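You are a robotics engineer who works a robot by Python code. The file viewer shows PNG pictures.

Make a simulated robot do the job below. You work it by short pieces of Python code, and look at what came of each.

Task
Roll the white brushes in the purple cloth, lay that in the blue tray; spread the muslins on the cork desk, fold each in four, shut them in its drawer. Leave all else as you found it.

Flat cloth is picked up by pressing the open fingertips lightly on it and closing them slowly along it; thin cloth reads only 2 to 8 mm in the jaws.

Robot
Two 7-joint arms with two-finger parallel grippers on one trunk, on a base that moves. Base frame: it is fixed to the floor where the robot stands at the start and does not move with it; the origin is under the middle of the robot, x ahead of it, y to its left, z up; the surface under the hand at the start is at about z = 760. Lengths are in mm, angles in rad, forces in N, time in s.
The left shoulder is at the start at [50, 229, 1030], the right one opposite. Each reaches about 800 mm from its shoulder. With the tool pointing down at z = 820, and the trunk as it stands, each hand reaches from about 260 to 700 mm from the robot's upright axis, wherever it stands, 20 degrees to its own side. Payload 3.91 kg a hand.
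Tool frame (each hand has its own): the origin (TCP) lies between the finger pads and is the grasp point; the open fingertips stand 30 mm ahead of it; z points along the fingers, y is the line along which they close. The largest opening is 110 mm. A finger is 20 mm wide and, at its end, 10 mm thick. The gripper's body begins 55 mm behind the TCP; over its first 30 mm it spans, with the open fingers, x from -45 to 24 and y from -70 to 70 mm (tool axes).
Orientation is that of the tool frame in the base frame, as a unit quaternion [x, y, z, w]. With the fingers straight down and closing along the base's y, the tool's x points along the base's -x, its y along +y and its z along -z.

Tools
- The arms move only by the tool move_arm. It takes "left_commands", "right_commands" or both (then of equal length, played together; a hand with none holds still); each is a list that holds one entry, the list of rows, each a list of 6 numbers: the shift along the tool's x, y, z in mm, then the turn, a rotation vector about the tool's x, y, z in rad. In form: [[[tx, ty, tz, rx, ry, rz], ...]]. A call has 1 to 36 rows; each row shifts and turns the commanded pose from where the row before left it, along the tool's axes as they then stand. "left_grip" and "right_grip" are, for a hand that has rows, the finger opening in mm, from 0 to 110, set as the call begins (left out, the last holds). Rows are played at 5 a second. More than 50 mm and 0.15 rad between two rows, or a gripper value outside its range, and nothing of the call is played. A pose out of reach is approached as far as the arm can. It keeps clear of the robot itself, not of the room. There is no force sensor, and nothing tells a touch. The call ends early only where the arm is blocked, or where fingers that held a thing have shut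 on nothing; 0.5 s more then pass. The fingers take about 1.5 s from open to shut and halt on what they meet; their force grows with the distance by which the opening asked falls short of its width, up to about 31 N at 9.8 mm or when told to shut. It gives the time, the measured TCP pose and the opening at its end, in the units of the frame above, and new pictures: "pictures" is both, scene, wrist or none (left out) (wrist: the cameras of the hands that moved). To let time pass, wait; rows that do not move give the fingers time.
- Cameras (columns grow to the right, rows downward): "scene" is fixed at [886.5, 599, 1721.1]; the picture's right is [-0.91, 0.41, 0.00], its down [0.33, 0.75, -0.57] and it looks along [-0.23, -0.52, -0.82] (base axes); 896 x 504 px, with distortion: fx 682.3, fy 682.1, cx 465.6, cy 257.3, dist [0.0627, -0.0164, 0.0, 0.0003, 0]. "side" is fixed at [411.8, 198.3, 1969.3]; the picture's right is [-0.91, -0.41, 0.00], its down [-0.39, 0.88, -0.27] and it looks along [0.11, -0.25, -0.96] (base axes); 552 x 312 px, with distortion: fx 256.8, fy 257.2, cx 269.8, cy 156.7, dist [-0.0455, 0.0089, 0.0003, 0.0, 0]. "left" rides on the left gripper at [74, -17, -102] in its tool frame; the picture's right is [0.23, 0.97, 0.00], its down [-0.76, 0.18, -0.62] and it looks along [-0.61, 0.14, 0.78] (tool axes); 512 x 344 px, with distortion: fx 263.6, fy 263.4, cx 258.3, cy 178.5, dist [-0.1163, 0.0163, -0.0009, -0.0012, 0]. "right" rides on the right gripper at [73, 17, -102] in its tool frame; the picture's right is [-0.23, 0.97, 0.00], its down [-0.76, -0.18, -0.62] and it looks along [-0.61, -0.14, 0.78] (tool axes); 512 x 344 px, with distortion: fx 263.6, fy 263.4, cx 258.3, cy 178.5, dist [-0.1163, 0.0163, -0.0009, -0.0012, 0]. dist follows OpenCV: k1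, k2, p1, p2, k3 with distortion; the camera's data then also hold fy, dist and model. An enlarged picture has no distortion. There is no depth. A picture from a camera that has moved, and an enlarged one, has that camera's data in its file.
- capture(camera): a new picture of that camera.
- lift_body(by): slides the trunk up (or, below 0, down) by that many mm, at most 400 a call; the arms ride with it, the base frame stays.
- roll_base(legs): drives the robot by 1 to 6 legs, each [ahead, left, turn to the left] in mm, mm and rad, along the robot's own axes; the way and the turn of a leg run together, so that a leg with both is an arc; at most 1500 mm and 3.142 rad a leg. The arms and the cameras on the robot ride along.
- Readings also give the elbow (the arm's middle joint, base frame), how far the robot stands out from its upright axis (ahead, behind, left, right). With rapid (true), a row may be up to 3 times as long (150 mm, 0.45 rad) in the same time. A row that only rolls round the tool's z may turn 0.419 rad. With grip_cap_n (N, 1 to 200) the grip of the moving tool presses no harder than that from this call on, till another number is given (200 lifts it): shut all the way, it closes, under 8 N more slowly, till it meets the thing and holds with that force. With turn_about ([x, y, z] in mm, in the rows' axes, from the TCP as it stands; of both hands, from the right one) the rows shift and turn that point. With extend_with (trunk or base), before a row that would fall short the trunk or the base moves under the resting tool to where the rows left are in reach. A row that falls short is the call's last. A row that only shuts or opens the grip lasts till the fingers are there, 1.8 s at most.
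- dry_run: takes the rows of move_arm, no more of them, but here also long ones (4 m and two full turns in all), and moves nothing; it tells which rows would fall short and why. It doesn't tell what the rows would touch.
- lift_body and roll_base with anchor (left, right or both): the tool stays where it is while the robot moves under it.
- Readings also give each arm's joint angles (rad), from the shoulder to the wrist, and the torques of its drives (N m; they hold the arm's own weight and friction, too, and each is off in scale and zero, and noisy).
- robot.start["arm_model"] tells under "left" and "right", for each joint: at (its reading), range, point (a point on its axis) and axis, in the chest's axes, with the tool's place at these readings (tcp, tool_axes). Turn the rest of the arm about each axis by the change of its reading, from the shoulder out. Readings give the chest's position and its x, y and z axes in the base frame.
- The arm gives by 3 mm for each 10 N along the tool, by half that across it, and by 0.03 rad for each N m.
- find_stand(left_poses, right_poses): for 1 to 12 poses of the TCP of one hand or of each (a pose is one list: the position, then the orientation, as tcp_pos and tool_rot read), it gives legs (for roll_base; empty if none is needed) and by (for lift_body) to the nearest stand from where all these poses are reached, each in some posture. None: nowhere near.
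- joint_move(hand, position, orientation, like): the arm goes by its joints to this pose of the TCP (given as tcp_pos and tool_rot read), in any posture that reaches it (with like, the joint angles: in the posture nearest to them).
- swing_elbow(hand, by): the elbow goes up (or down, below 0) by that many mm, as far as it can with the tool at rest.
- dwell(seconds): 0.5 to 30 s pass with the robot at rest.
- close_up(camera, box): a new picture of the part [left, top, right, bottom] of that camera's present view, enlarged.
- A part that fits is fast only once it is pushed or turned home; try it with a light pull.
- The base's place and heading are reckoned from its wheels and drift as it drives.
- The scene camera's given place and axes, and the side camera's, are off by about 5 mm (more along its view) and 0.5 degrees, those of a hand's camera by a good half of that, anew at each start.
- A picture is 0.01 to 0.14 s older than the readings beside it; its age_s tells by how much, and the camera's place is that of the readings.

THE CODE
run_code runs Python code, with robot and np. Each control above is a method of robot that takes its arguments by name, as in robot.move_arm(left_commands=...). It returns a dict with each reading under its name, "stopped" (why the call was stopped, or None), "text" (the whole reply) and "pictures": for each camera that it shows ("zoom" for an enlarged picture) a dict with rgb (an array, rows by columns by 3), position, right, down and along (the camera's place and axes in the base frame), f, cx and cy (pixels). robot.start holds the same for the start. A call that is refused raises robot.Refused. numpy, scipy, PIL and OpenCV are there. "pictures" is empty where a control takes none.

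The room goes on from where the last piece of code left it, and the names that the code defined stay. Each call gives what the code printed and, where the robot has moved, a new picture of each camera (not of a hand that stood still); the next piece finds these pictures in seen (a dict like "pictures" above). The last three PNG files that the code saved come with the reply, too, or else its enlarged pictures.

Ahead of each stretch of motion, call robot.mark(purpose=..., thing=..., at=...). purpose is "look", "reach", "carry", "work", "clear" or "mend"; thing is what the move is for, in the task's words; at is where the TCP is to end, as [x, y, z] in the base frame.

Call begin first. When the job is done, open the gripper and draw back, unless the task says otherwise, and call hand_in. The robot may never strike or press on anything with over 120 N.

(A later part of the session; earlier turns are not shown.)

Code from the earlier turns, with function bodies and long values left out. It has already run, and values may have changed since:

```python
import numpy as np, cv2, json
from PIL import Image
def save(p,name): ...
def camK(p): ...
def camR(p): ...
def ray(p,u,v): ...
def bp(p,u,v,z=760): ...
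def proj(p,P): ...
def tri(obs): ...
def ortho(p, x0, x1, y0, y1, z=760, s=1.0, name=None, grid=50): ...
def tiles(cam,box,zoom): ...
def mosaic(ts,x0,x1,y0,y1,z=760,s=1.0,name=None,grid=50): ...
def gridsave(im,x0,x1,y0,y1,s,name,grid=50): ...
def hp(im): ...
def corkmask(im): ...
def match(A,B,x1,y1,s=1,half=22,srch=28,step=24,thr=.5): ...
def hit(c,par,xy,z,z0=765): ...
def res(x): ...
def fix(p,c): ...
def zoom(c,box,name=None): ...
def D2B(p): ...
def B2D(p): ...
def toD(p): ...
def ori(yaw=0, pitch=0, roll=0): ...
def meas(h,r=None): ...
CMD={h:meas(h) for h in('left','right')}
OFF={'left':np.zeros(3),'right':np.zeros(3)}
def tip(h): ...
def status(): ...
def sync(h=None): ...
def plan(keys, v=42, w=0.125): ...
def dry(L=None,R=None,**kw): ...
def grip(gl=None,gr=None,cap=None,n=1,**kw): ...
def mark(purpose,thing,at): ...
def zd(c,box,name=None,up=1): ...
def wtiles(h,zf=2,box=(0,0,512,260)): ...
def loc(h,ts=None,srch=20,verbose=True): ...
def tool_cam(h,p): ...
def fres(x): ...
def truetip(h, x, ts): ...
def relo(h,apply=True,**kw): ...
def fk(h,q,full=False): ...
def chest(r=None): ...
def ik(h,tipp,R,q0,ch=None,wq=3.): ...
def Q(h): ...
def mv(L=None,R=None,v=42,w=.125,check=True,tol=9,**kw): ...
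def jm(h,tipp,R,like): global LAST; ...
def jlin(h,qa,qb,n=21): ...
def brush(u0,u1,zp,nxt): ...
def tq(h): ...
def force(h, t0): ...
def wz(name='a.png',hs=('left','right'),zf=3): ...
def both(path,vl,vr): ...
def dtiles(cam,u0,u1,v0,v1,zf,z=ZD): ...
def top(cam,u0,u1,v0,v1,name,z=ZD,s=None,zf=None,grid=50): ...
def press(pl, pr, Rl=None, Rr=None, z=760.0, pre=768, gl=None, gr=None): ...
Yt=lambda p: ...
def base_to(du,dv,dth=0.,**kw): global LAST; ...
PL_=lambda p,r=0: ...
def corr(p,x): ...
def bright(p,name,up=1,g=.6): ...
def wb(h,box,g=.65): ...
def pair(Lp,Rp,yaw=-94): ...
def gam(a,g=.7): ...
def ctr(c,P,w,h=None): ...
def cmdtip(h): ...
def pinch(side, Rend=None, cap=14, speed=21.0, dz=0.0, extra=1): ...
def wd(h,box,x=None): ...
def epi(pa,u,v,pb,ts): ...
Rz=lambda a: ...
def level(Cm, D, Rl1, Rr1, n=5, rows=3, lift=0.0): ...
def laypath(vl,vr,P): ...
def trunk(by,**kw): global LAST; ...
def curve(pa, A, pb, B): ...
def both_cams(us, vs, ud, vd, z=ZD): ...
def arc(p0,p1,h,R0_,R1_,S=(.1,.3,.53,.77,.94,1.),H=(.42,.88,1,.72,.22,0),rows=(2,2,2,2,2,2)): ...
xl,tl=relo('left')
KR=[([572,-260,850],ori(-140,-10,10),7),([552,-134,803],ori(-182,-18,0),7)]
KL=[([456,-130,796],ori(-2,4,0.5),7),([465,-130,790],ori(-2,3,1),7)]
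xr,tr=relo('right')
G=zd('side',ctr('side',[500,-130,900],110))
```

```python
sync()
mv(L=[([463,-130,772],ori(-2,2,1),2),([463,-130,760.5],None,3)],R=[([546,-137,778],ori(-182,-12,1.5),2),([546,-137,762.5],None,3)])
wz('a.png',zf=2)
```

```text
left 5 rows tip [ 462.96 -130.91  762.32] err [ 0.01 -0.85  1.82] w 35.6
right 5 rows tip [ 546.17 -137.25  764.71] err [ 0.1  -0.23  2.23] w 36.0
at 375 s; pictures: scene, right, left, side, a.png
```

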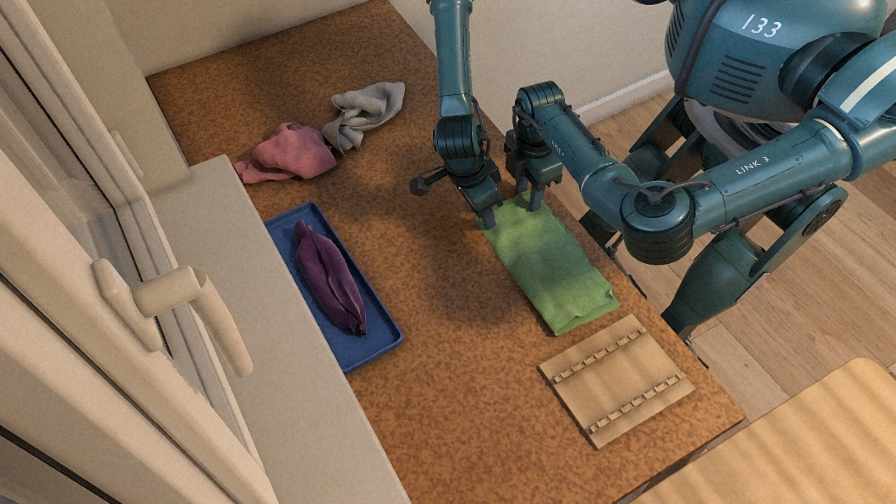

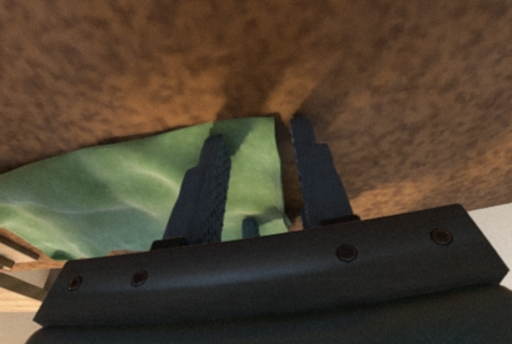

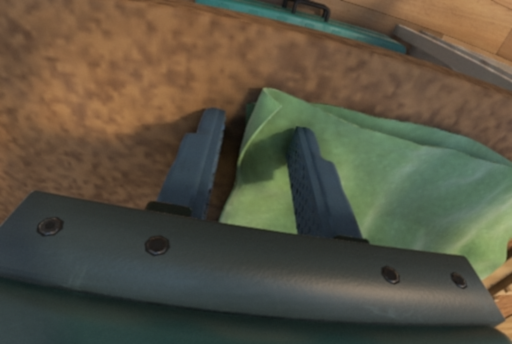

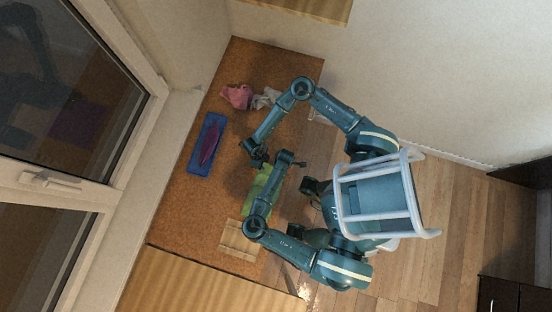

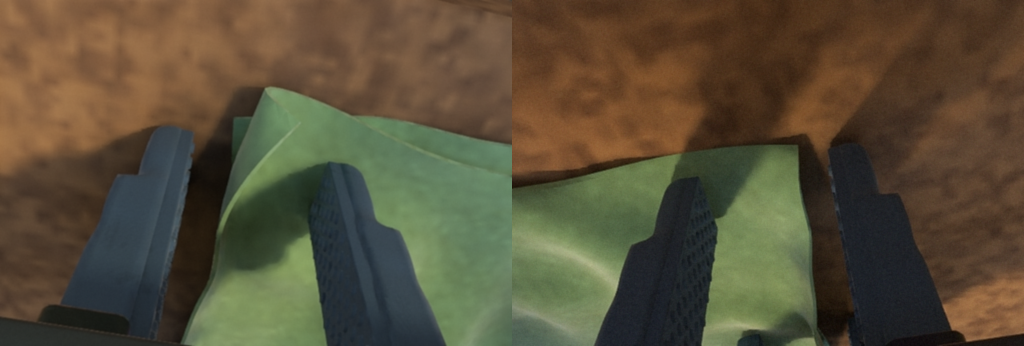

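```python
pinch({'left':1,'right':-1},cap=18,speed=23,dz=-0.5)
wz('a.png',zf=2)
G=zd('scene',ctr('scene',[500,-110,780],150));bright(G,'b.png',1,.8)
```

```text
left 9 rows tip [ 463.89 -114.54  762.82] err [ 0.31 -1.03  2.51] w 2.0
right 9 rows tip [ 547.06 -122.1   764.9 ] err [ 0.35 -2.01  2.6 ] w 2.6
at 378 s; pictures: scene, right, left, side, a.png, b.png
```

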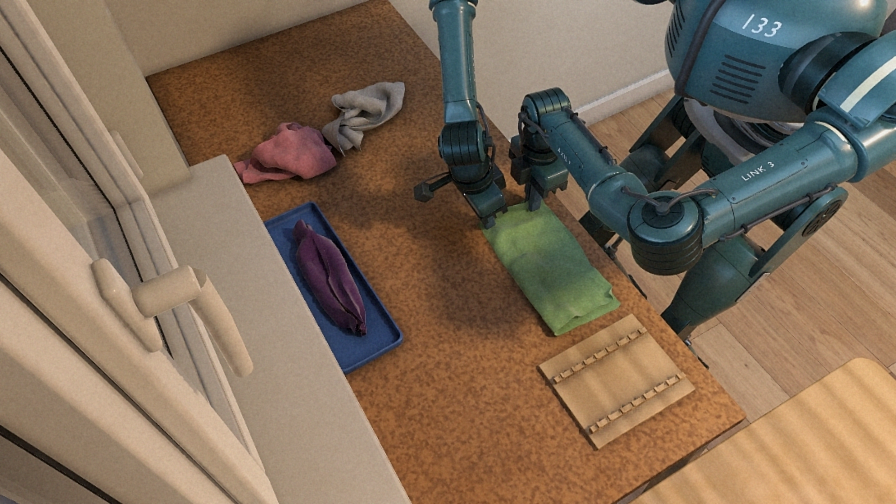

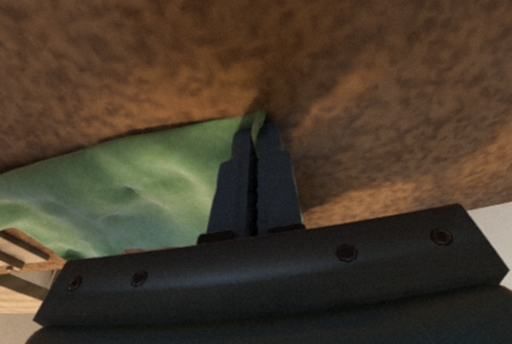

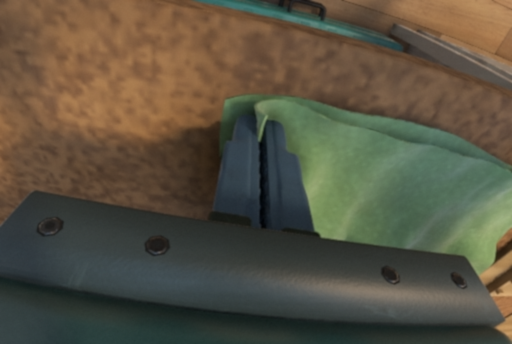

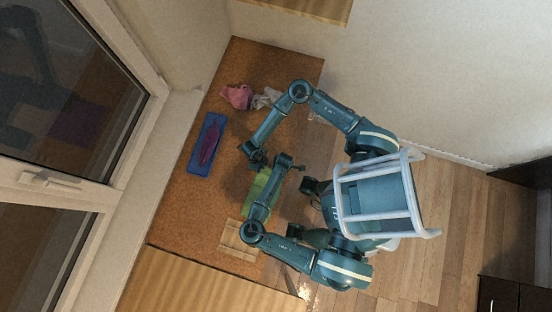

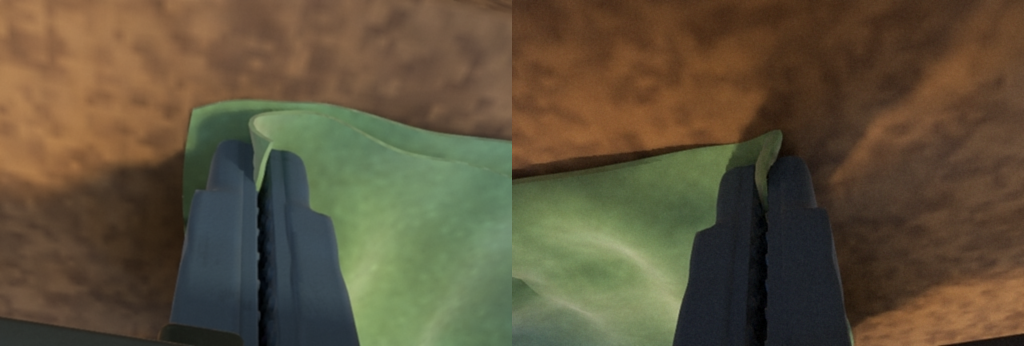

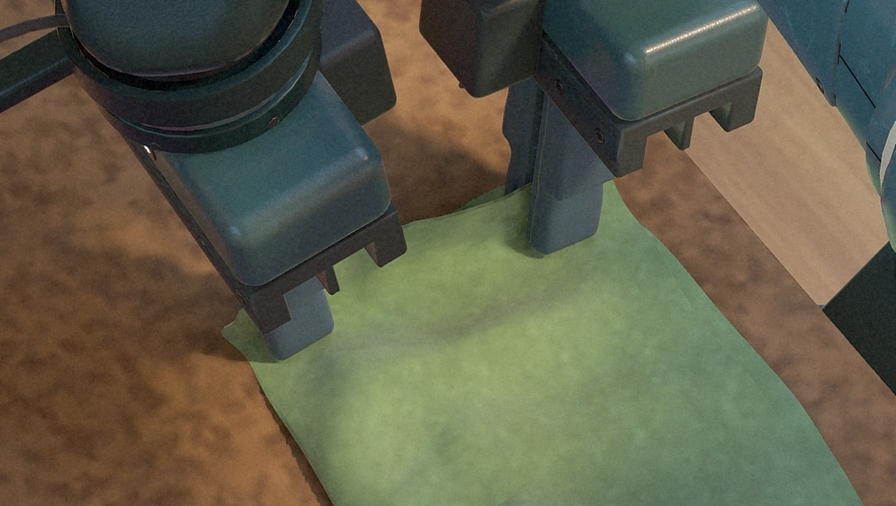

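```python
mark('mend','green muslin',[462,-130,762])
mv(L=[([463,-122,767],ori(-2,1,2),1),([461,-131,767],ori(-2,0.5,3.2),2),([461,-131,760.5],None,2)],gl=36)
Image.fromarray(wb('left',[160,50,360,200],.8)).resize((1000,750),Image.LANCZOS).save('a.png')
```

```text
left 5 rows tip [ 460.4  -131.54  762.14] err [-0.58 -0.41  1.65] w 35.6
at 379 s; pictures: scene, left, side, a.png
```

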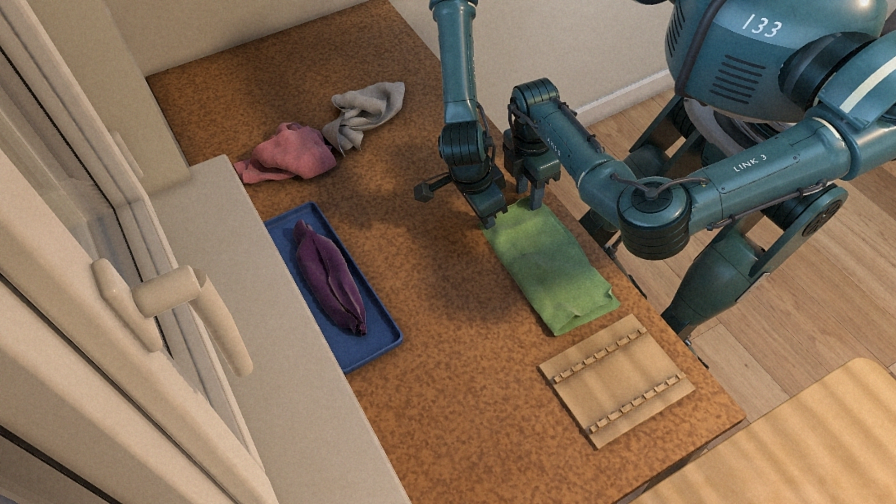

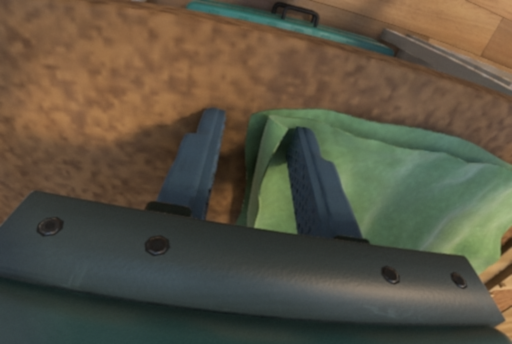

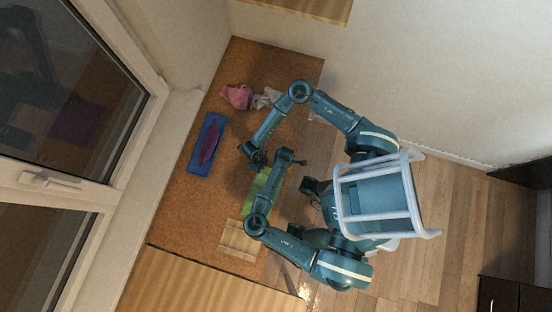

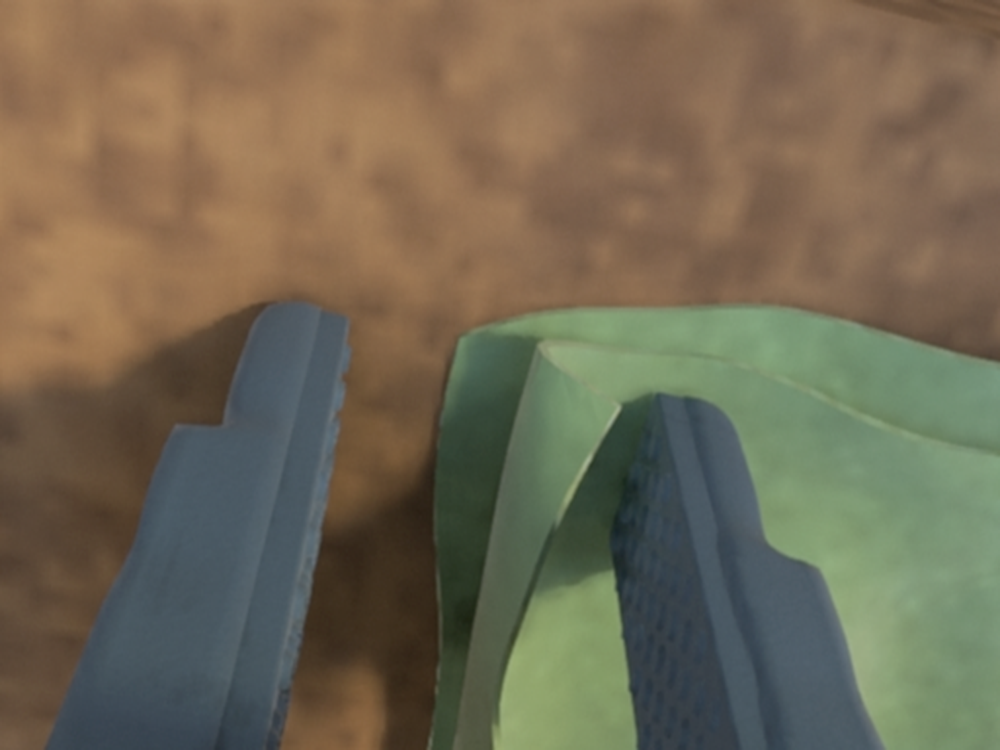

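```python
mv(R=[([541,-124,794],ori(-182,-14,0),4)],cap=18)
Image.fromarray(wb('left',[160,50,360,200],.7)).resize((1000,750),Image.LANCZOS).save('a.png')
```

```text
right 4 rows tip [ 540.84 -123.41  794.54] err [-0.19  0.58  0.55] w 2.3
at 380 s; pictures: scene, right, side, a.png
```

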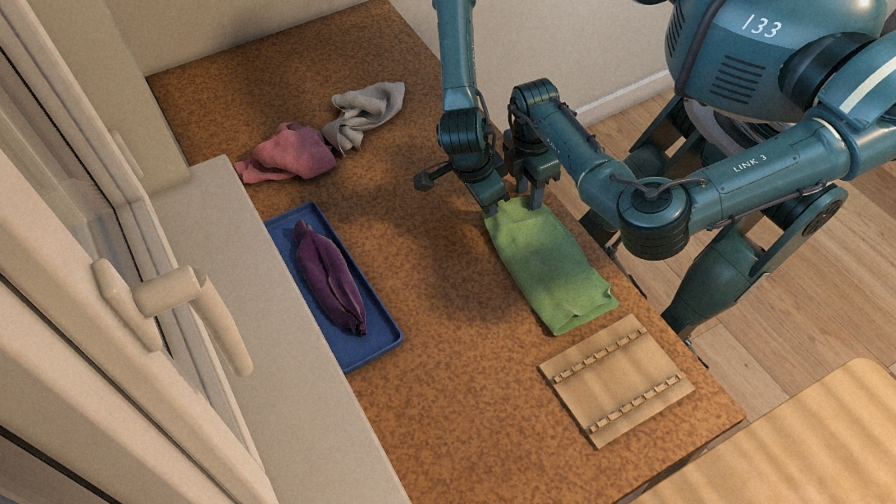

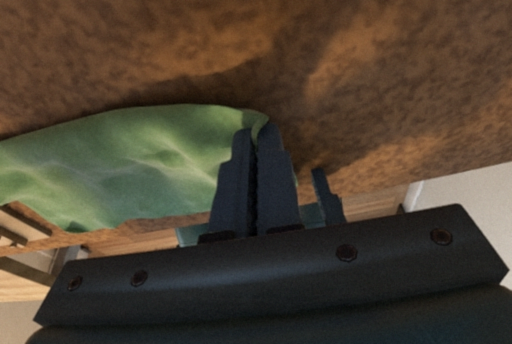

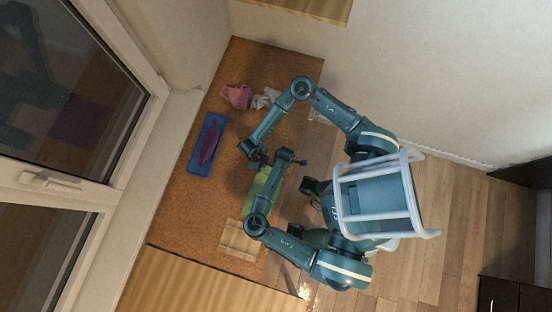

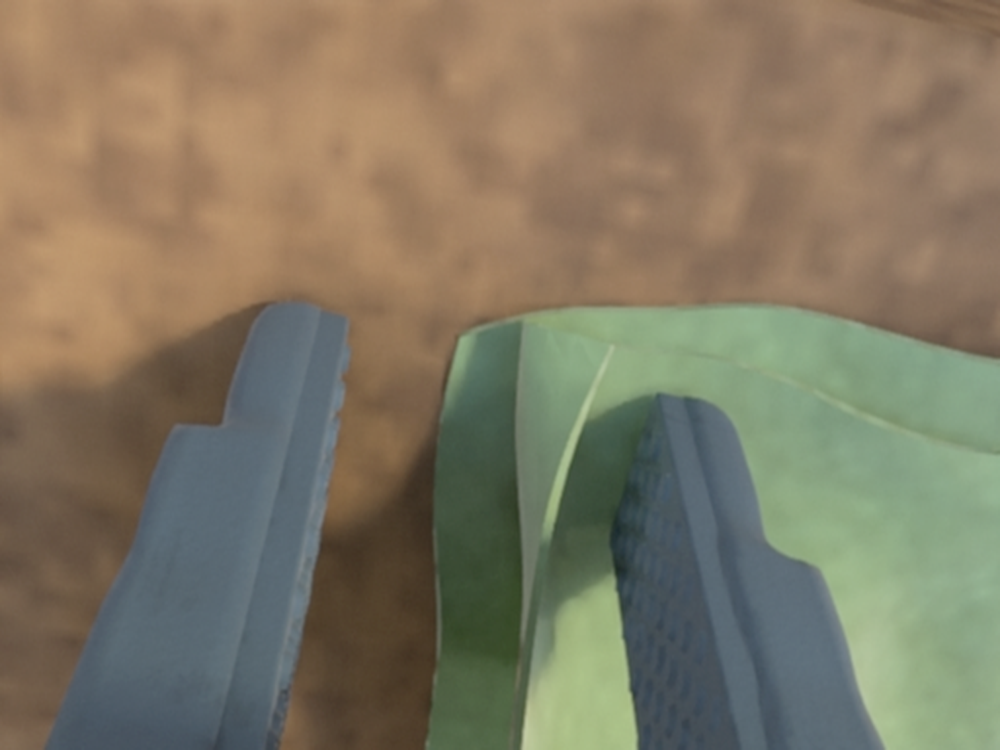

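```python
Image.fromarray(wb('left',[190,120,330,240],.6)).resize((980,840),Image.LANCZOS).save('a.png')
G=zd('side',ctr('side',[520,-125,770],45));bright(G,'b.png',2,.7)
G=zd('scene',ctr('scene',[520,-120,780],110));bright(G,'c.png',1,.7)
```

```text
at 380 s; pictures: a.png, b.png, c.png
```

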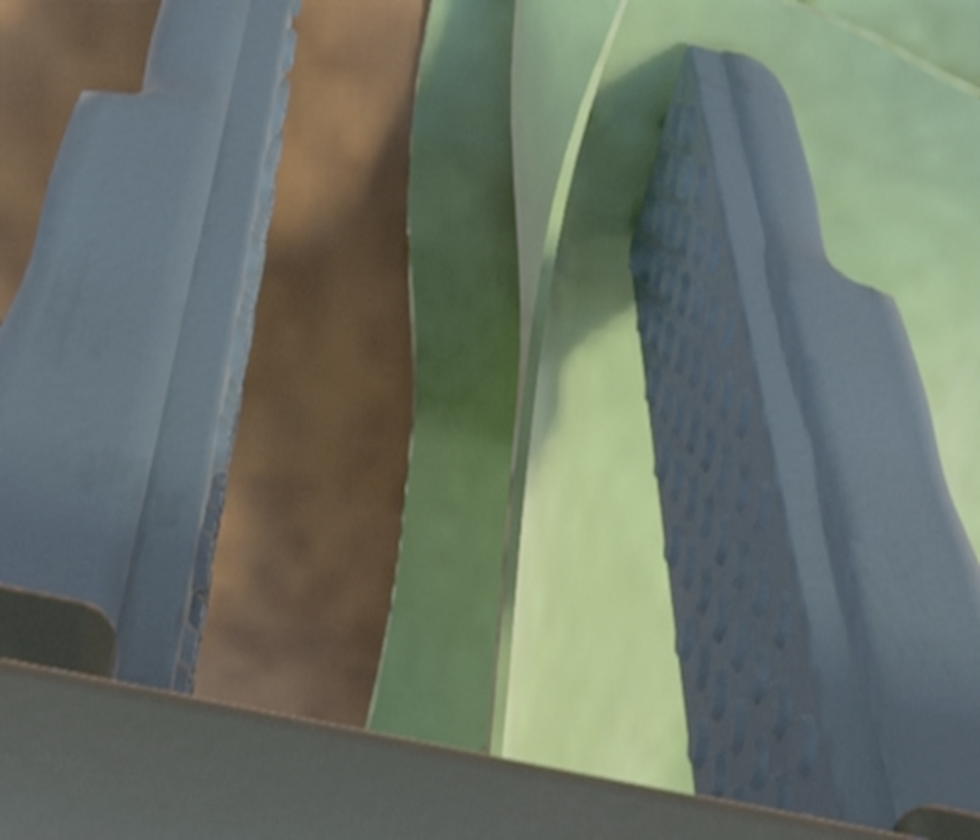

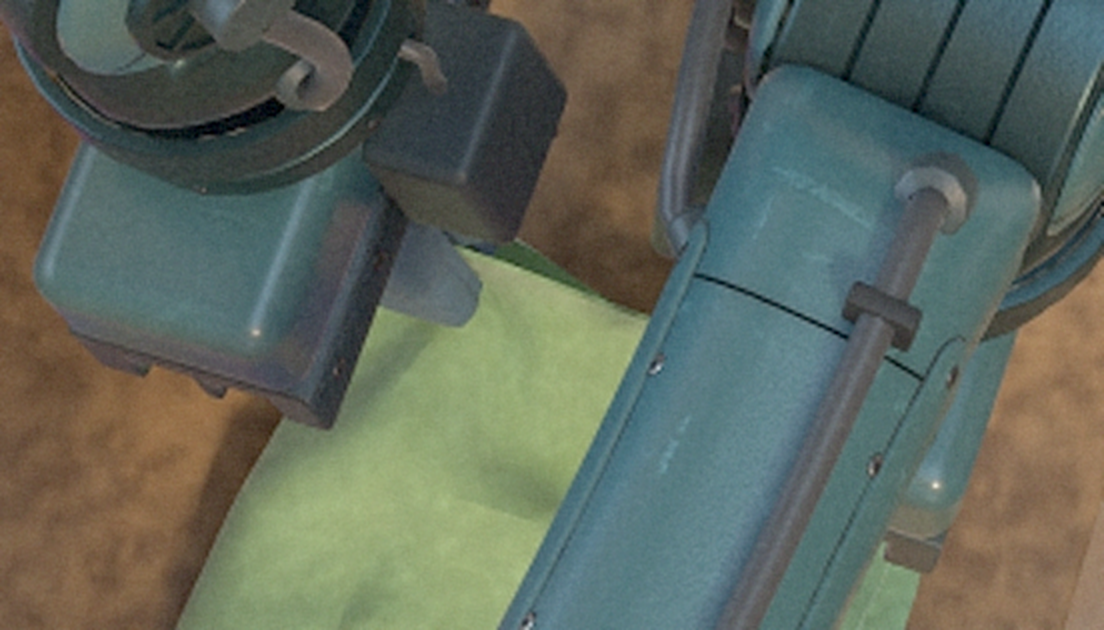

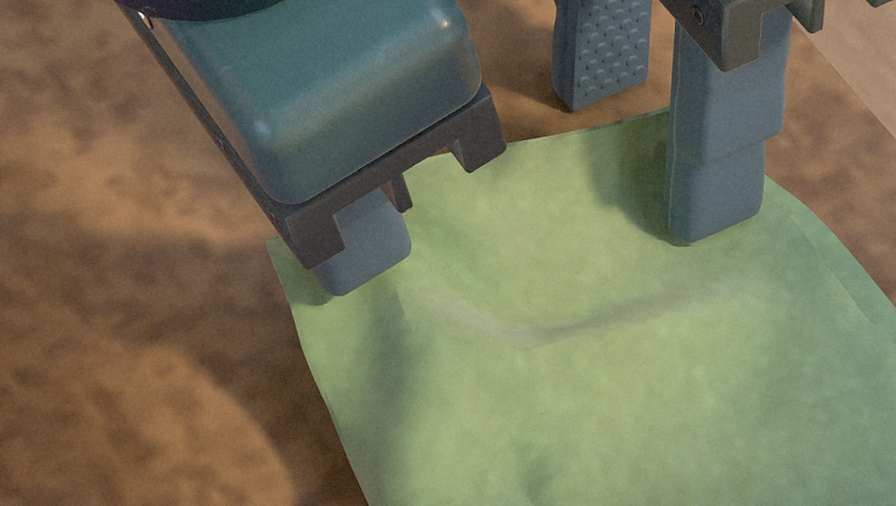

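```python
pinch({'left':1},{'left':ori(-2,-0.3,3.9)},cap=14,speed=21,dz=-1.5)
Image.fromarray(wb('left',[160,50,360,200],.7)).resize((1000,750),Image.LANCZOS).save('a.png')
```

```text
left 10 rows tip [ 462.79 -116.02  763.76] err [ 1.15 -1.82  3.83] w 3.6
at 382 s; pictures: scene, left, side, a.png
```

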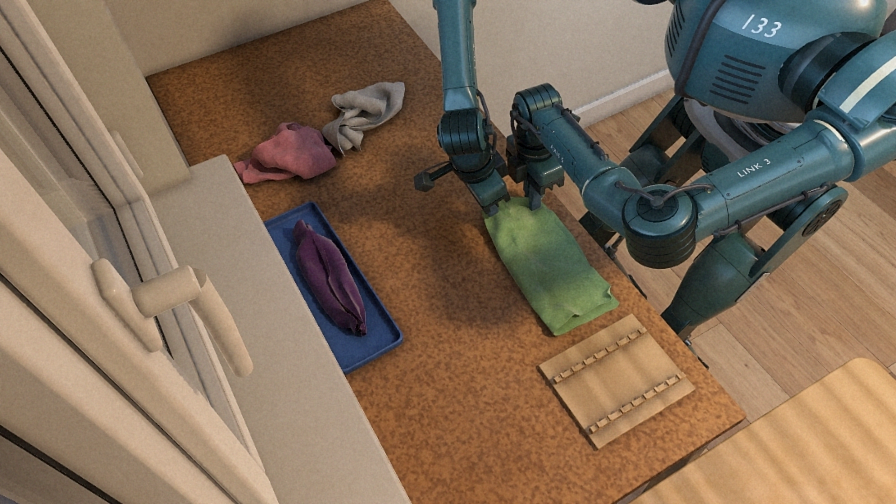

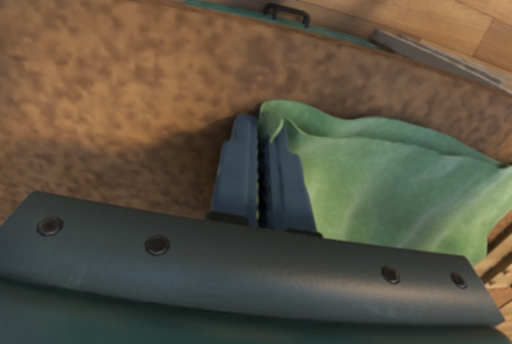

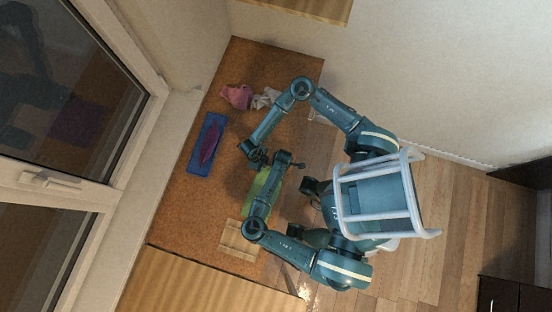

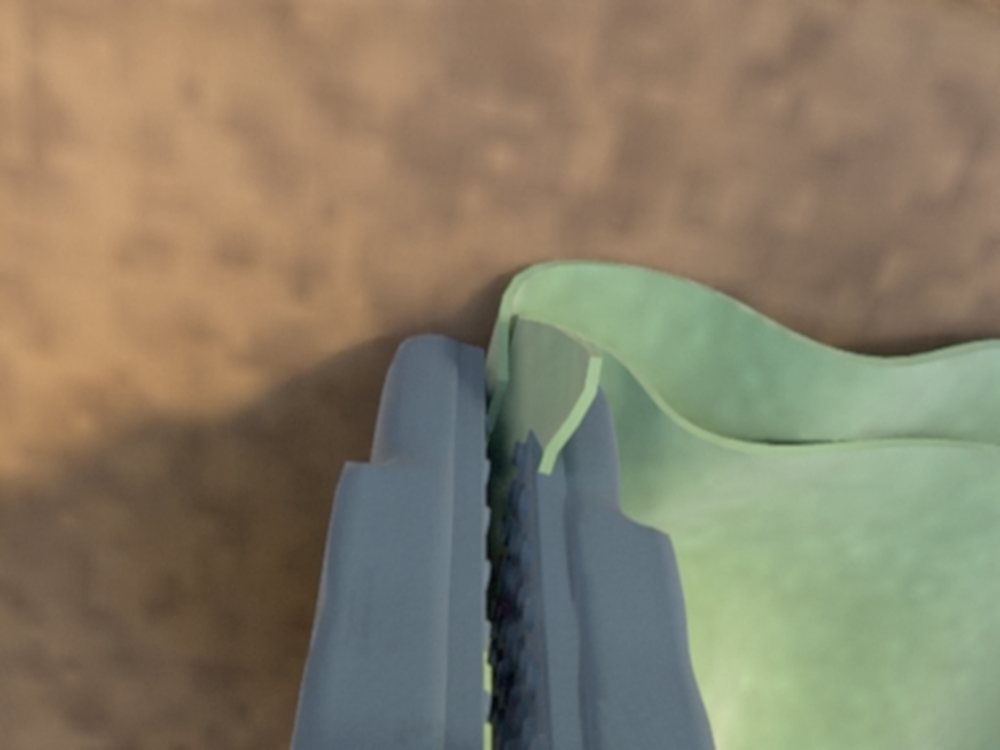

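```python
mark('work','green muslin',[472,103,774])
KL=arc(cmdtip('left'),[472,104,774],68,CMD['left'][1],ori(-3,2,-10))
KR=arc([545,-122,762],[557,101,776],68,CMD['right'][1],ori(-183,-12,-10))
KR[0]=(np.array([544,-103,800.]),KR[0][1],2);KL[0]=(KL[0][0]+[0,0,3],KL[0][1],2)
dry(KL,KR)
mv(L=KL,R=KR,cap=18)
wz('a.png',zf=1.3)
G=zd('scene',ctr('scene',[510,50,775],150));bright(G,'b.png',1,.8)
top('side',400,640,-80,180,'c.png')
```

```text
12 rows: every row is in reach
left 12 rows tip [472.3  103.73 774.27] err [ 0.37 -0.3   0.27] w 2.6
right 12 rows tip [556.89  98.57 776.24] err [-0.08 -2.56  0.26] w 2.3
at 386 s; pictures: scene, right, left, side, a.png, b.png, c.png
```

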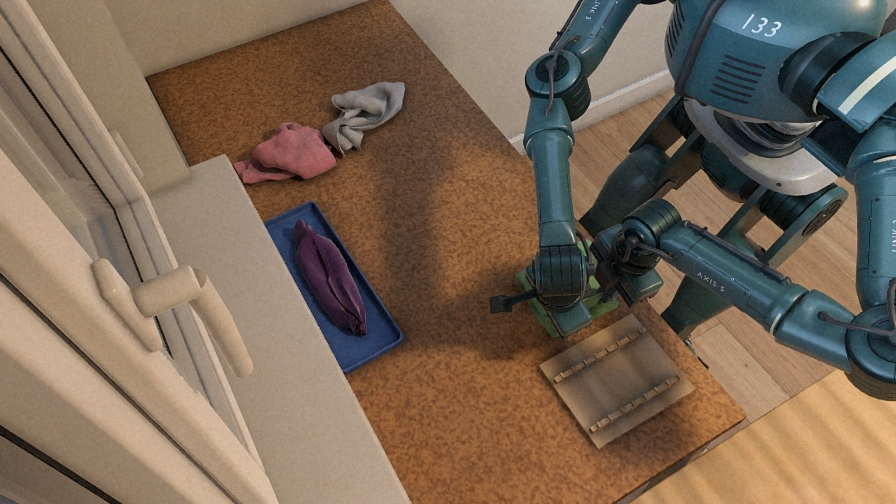

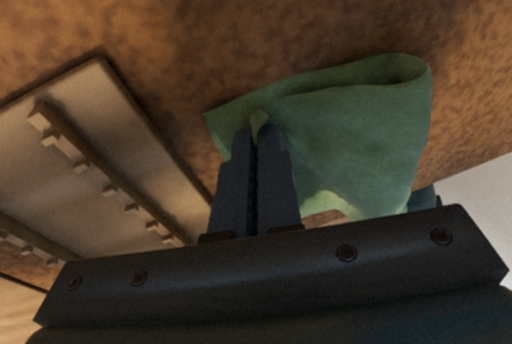

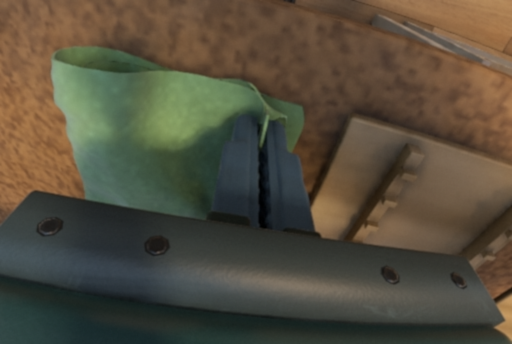

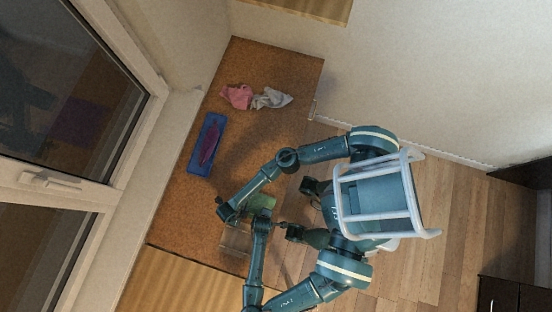

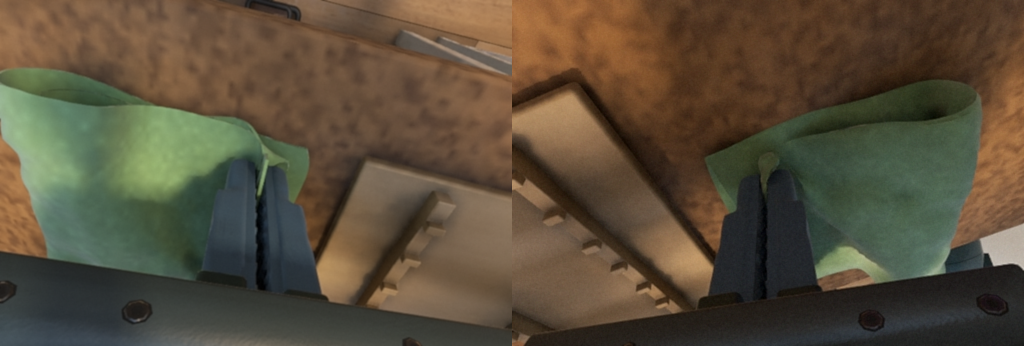

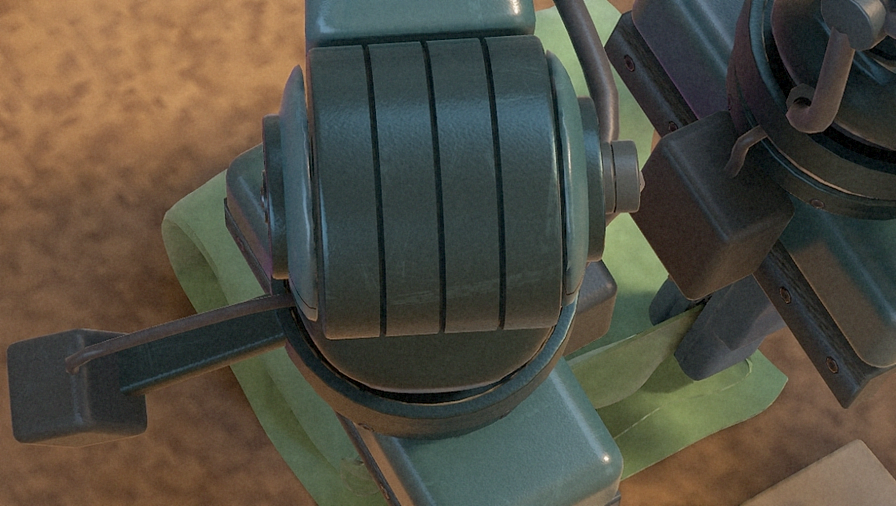

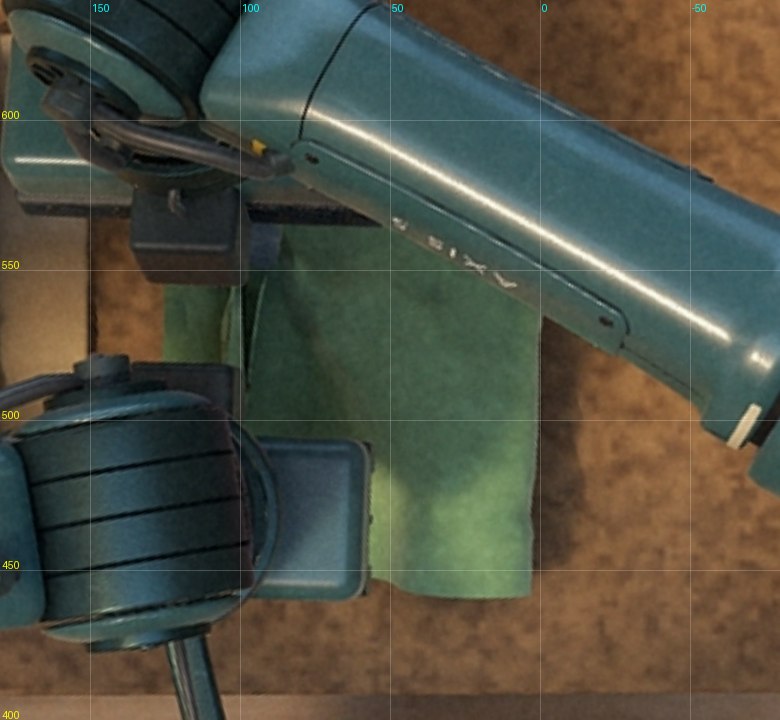

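```python
mark('clear','green muslin',[474,100,830])
mv(L=[([472,112,774],ori(-3,2,-2),2),([473,128,774.5],ori(-3,2,0),3),([473,126,800],None,2),([490,60,860],ori(5,5,0),3)],
   R=[([557,109,776],ori(-183,-12,-2),2),([558,126,776.5],ori(-183,-12,0),3),([560,122,802],None,2),([625,-10,865],ori(-172,-8,0),3)],gl=15,gr=15)
mv(L=[([600,20,880],ori(25,8,-12),5)],R=[([640,-230,890],ori(-125,0,15),5)])
top('side',400,640,-80,180,'a.png');top('scene',400,640,-80,180,'b.png')
G=zd('scene',ctr('scene',[510,60,775],150));bright(G,'c.png',1,.8)
```

```text
left 12 rows tip [489.16  60.06 860.  ] err [-0.68  0.15  0.01] w 14.9
right 12 rows tip [625.31 -10.21 865.55] err [ 0.33 -0.21  0.55] w 15.2
left 8 rows tip [599.76  20.29 879.65] err [-0.12  0.42 -0.36] w 14.9
right 8 rows tip [ 639.61 -230.16  890.1 ] err [-0.42 -0.25  0.08] w 15.2
at 391 s; pictures: scene, right, left, side, a.png, b.png, c.png
```

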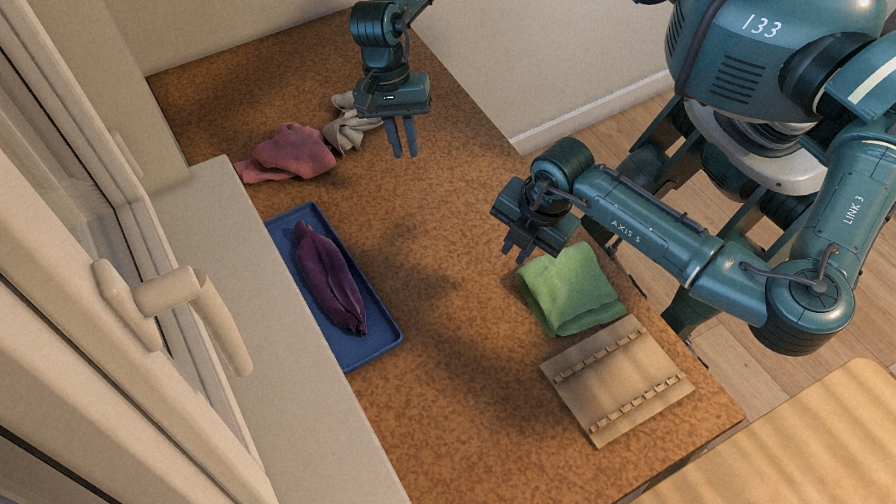

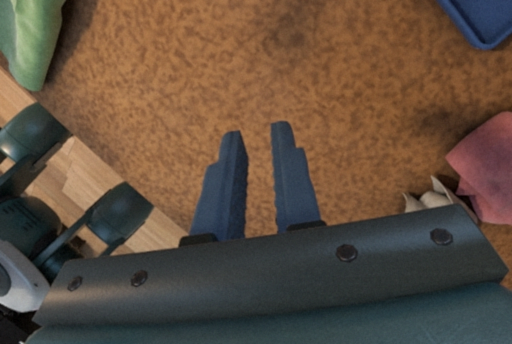

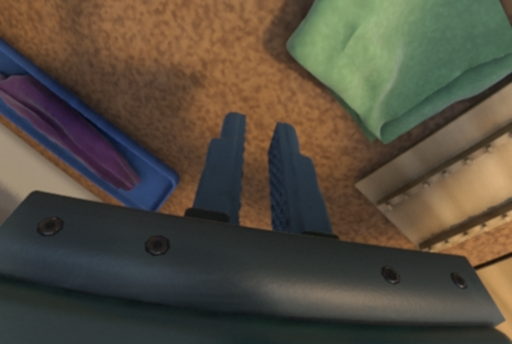

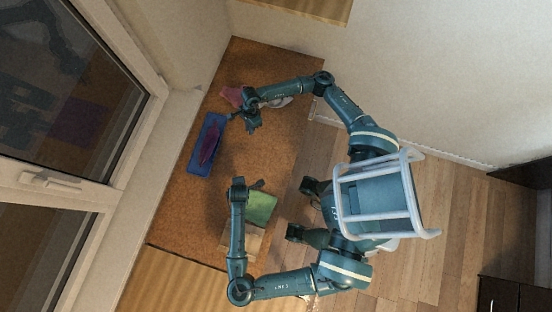

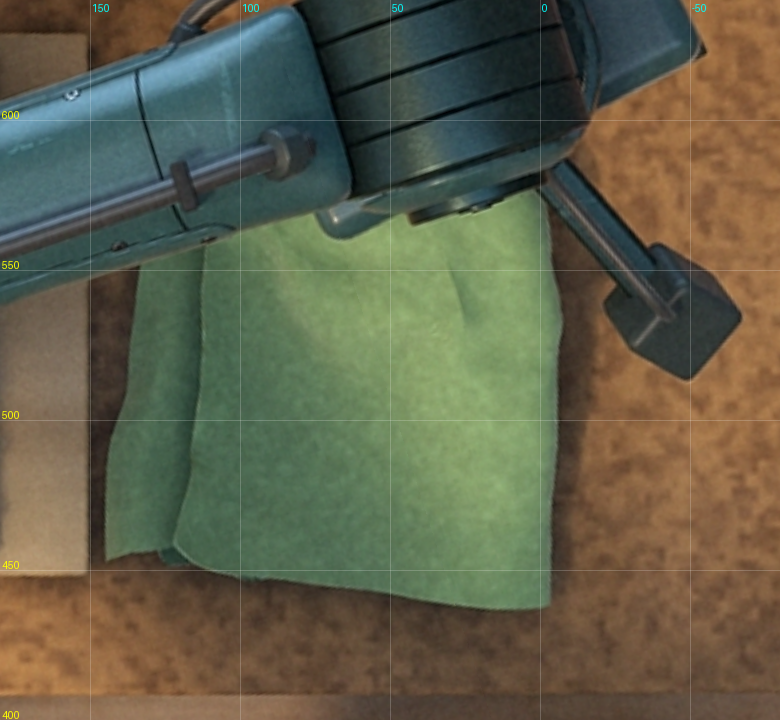

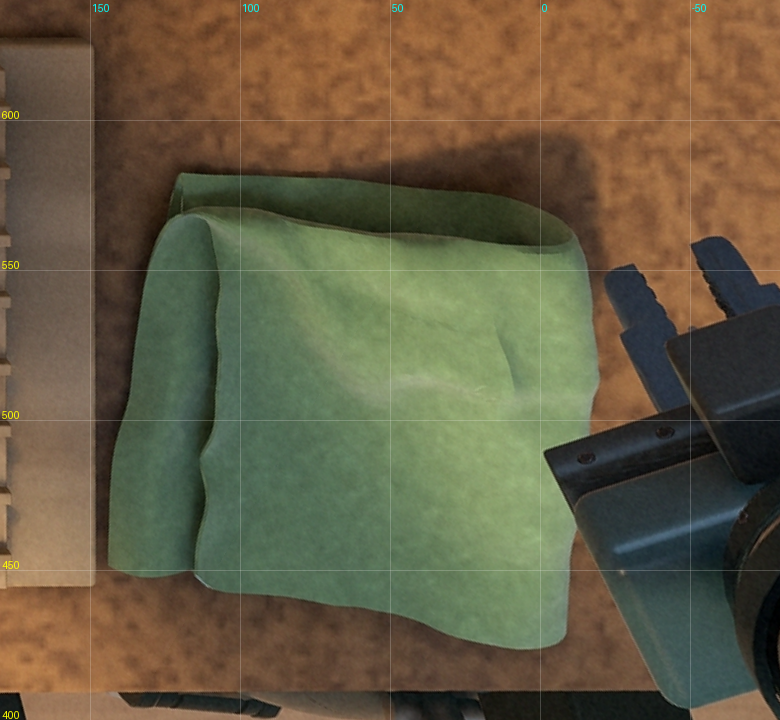

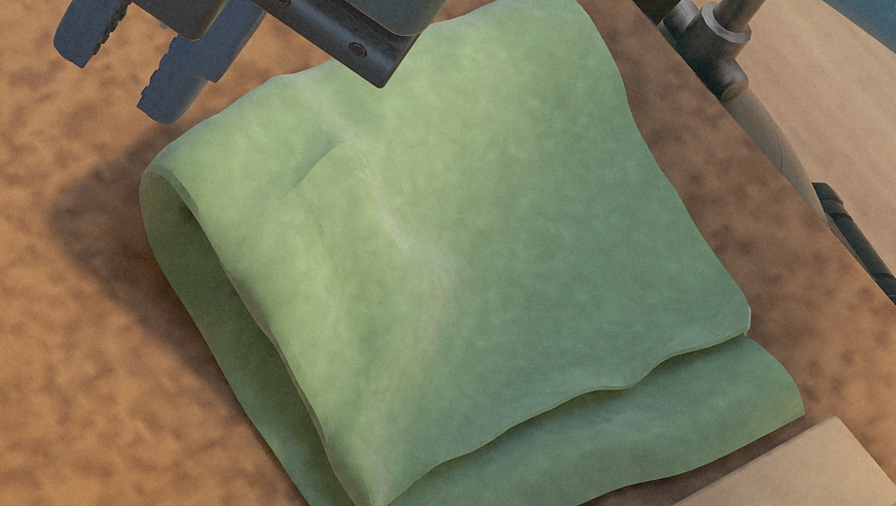

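```python
print(status())
c,Rc=chest()
for bv,cz in((-180,1107),(-200,1107),(-200,1050)):
  ch=(np.array([c[0],bv,cz]),Rc)
  for yaw,roll,az in((90,-58,15),(90,-50,10),(90,-58,25),(-90,-32,10)):
    R_=Rz(az)*ori(yaw,0,roll);q0=Q('left').copy()
    if yaw<0:q0[6]=-.5
    q,e,el=ik('left',[703,-405,774],R_,q0,ch)
    print(bv,cz,yaw,roll,az,q.round(2),round(e,1),el.round())
```

```text
left tip [599.76  20.29 879.65] meas-cmd [-0.12  0.42 -0.36] rot err mrad [-5.02  5.    2.88] w 14.9 elb [ 461.  345. 1079.]
   q [1.46, 0.54, -1.49, 1.82, 1.41, -1.38, 1.75] tq [12.78, -0.01, 6.52, 1.02, -0.11, 0.33, 0.03]
right tip [ 639.61 -230.16  890.1 ] meas-cmd [-0.42 -0.25  0.08] rot err mrad [ 2.88 -2.31  4.39] w 15.2 elb [ 401. -459. 1053.]
   q [1.31, 0.78, -1.2, 1.51, -1.56, 1.57, -0.28] tq [17.04, 2.14, 9.21, 2.39, 0.16, 0.0, -0.18]
t 390.5 stopped None chest [ 129.74  -21.12 1107.2 ]
None
-180 1107 90 -58 15 [ 1.   -0.14 -1.22  0.75  1.62 -0.59  2.24] 0.1 [442. -17. 948.]
-180 1107 90 -50 10 [ 1.09 -0.23 -1.24  0.58  1.64 -0.75  2.19] 0.2 [449. -44. 976.]
-180 1107 90 -58 25 [ 0.92 -0.11 -1.18  0.92  1.13 -0.52  2.75] 0.1 [431.  -7. 927.]
-180 1107 -90 -32 10 [ 1.28 -0.38 -1.54  0.39  1.71 -0.91 -0.75] 9.9 [ 450.  -90. 1026.]
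-200 1107 90 -58 15 [ 0.99 -0.06 -1.23  0.84  1.61 -0.59  2.27] 0.1 [444. -14. 943.]
-200 1107 90 -50 10 [ 1.08 -0.14 -1.25  0.7   1.62 -0.76  2.24] 0.1 [454. -38. 969.]
-200 1107 90 -58 25 [ 0.9  -0.04 -1.16  1.    1.11 -0.54  2.75] 0.1 [429.  -7. 920.]
-200 1107 -90 -32 10 [ 1.24 -0.36 -1.36  0.4   1.53 -0.97 -0.78] 0.5 [ 451. -102. 1018.]
-200 1050 90 -58 15 [ 1.07 -0.   -1.24  1.    1.51 -0.64  2.5 ] 0.1 [458.   4. 907.]
-200 1050 90 -50 10 [ 1.16 -0.08 -1.27  0.87  1.57 -0.81  2.43] 0.1 [467. -19. 933.]
-200 1050 90 -58 25 [ 1.59 -0.07 -2.2   1.14  2.34 -0.    2.68] 0.3 [ 491.  -14. 1044.]
-200 1050 -90 -32 10 [ 1.32 -0.27 -1.36  0.59  1.52 -1.05 -0.62] 0.2 [467. -79. 982.]
at 391 s; pictures: none, as the robot has not moved
```

```python
mark('reach','grey muslin',[703,-405,774])
base_to(0,-170)
RQ=Rz(15)*ori(90,0,-56);dq=RQ.apply([0,0,1]);print(dq)
TQ=np.array([704,-405,774.5])
KL=[([650,-250,860],Rz(8)*ori(60,4,-35),5),(TQ-55*dq,RQ,5)]
KR=[([585,-445,890],ori(-105,0,18),5),([535,-470,890],ori(-90,0,22),5)]
dry(KL,KR)
mv(L=KL,R=KR,gl=20,gr=30)
xl,tl=relo('left');xr,tr=relo('right');print(status())
W1=wd('left',[150,20,390,181],xl);bright(W1,'a.png',2,.7)
W2=wd('right',[280,60,512,216],xr);bright(W2,'b.png',2,.7)
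```

```text
base [ 126.19 -193.63    0.  ] 0.094 None
[ 0.21 -0.8  -0.56]
13 rows: every row is in reach
left 13 rows tip [ 692.01 -361.21  805.58] err [-0.16 -0.28  0.37] w 19.8
right 13 rows tip [ 535.46 -470.58  890.74] err [ 0.61 -0.57  0.74] w 30.4
left n 350 cam shift [ 2.97  3.17 -9.4 ] rot mrad [14.04  7.17  5.23] med 0.11 tip shift [  2.36   5.08 -10.38]
left true tip [ 689.5  -359.31  801.84] off [ 4.49  6.2  -3.73] was [7.  4.3 0. ] rot [14.04  6.03  2.76]
right n 361 cam shift [-1.58  3.86  0.94] rot mrad [2.   2.91 5.06] med 0.09 tip shift [-1.93  4.08  0.95]
right true tip [ 539.85 -471.11  889.95] off [-1.78  1.7   1.47] was [-6.17  2.23  2.26] rot [1.49 2.99 5.26]
left tip [ 689.5  -359.31  801.84] meas-cmd [-0.16 -0.28  0.37] rot err mrad [ 1.67  1.24 -0.33] w 19.8 elb [449.  44. 946.]
   q [1.01, 0.1, -1.23, 1.12, 1.45, -0.67, 2.53] tq [15.18, -2.55, 5.21, 4.02, 0.25, 0.75, 0.04]
right tip [ 539.85 -471.11  889.95] meas-cmd [ 0.61 -0.57  0.74] rot err mrad [-0.27  5.35  0.03] w 30.4 elb [ 286. -710. 1062.]
   q [1.13, 1.22, -1.09, 1.89, -1.37, 1.46, -0.96] tq [11.44, 3.86, 9.34, 1.55, 0.32, -0.05, -0.2]
t 395.8 stopped None chest [ 128.9  -192.83 1106.3 ]
None
at 396 s; pictures: scene, right, left, side, a.png, b.png
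```

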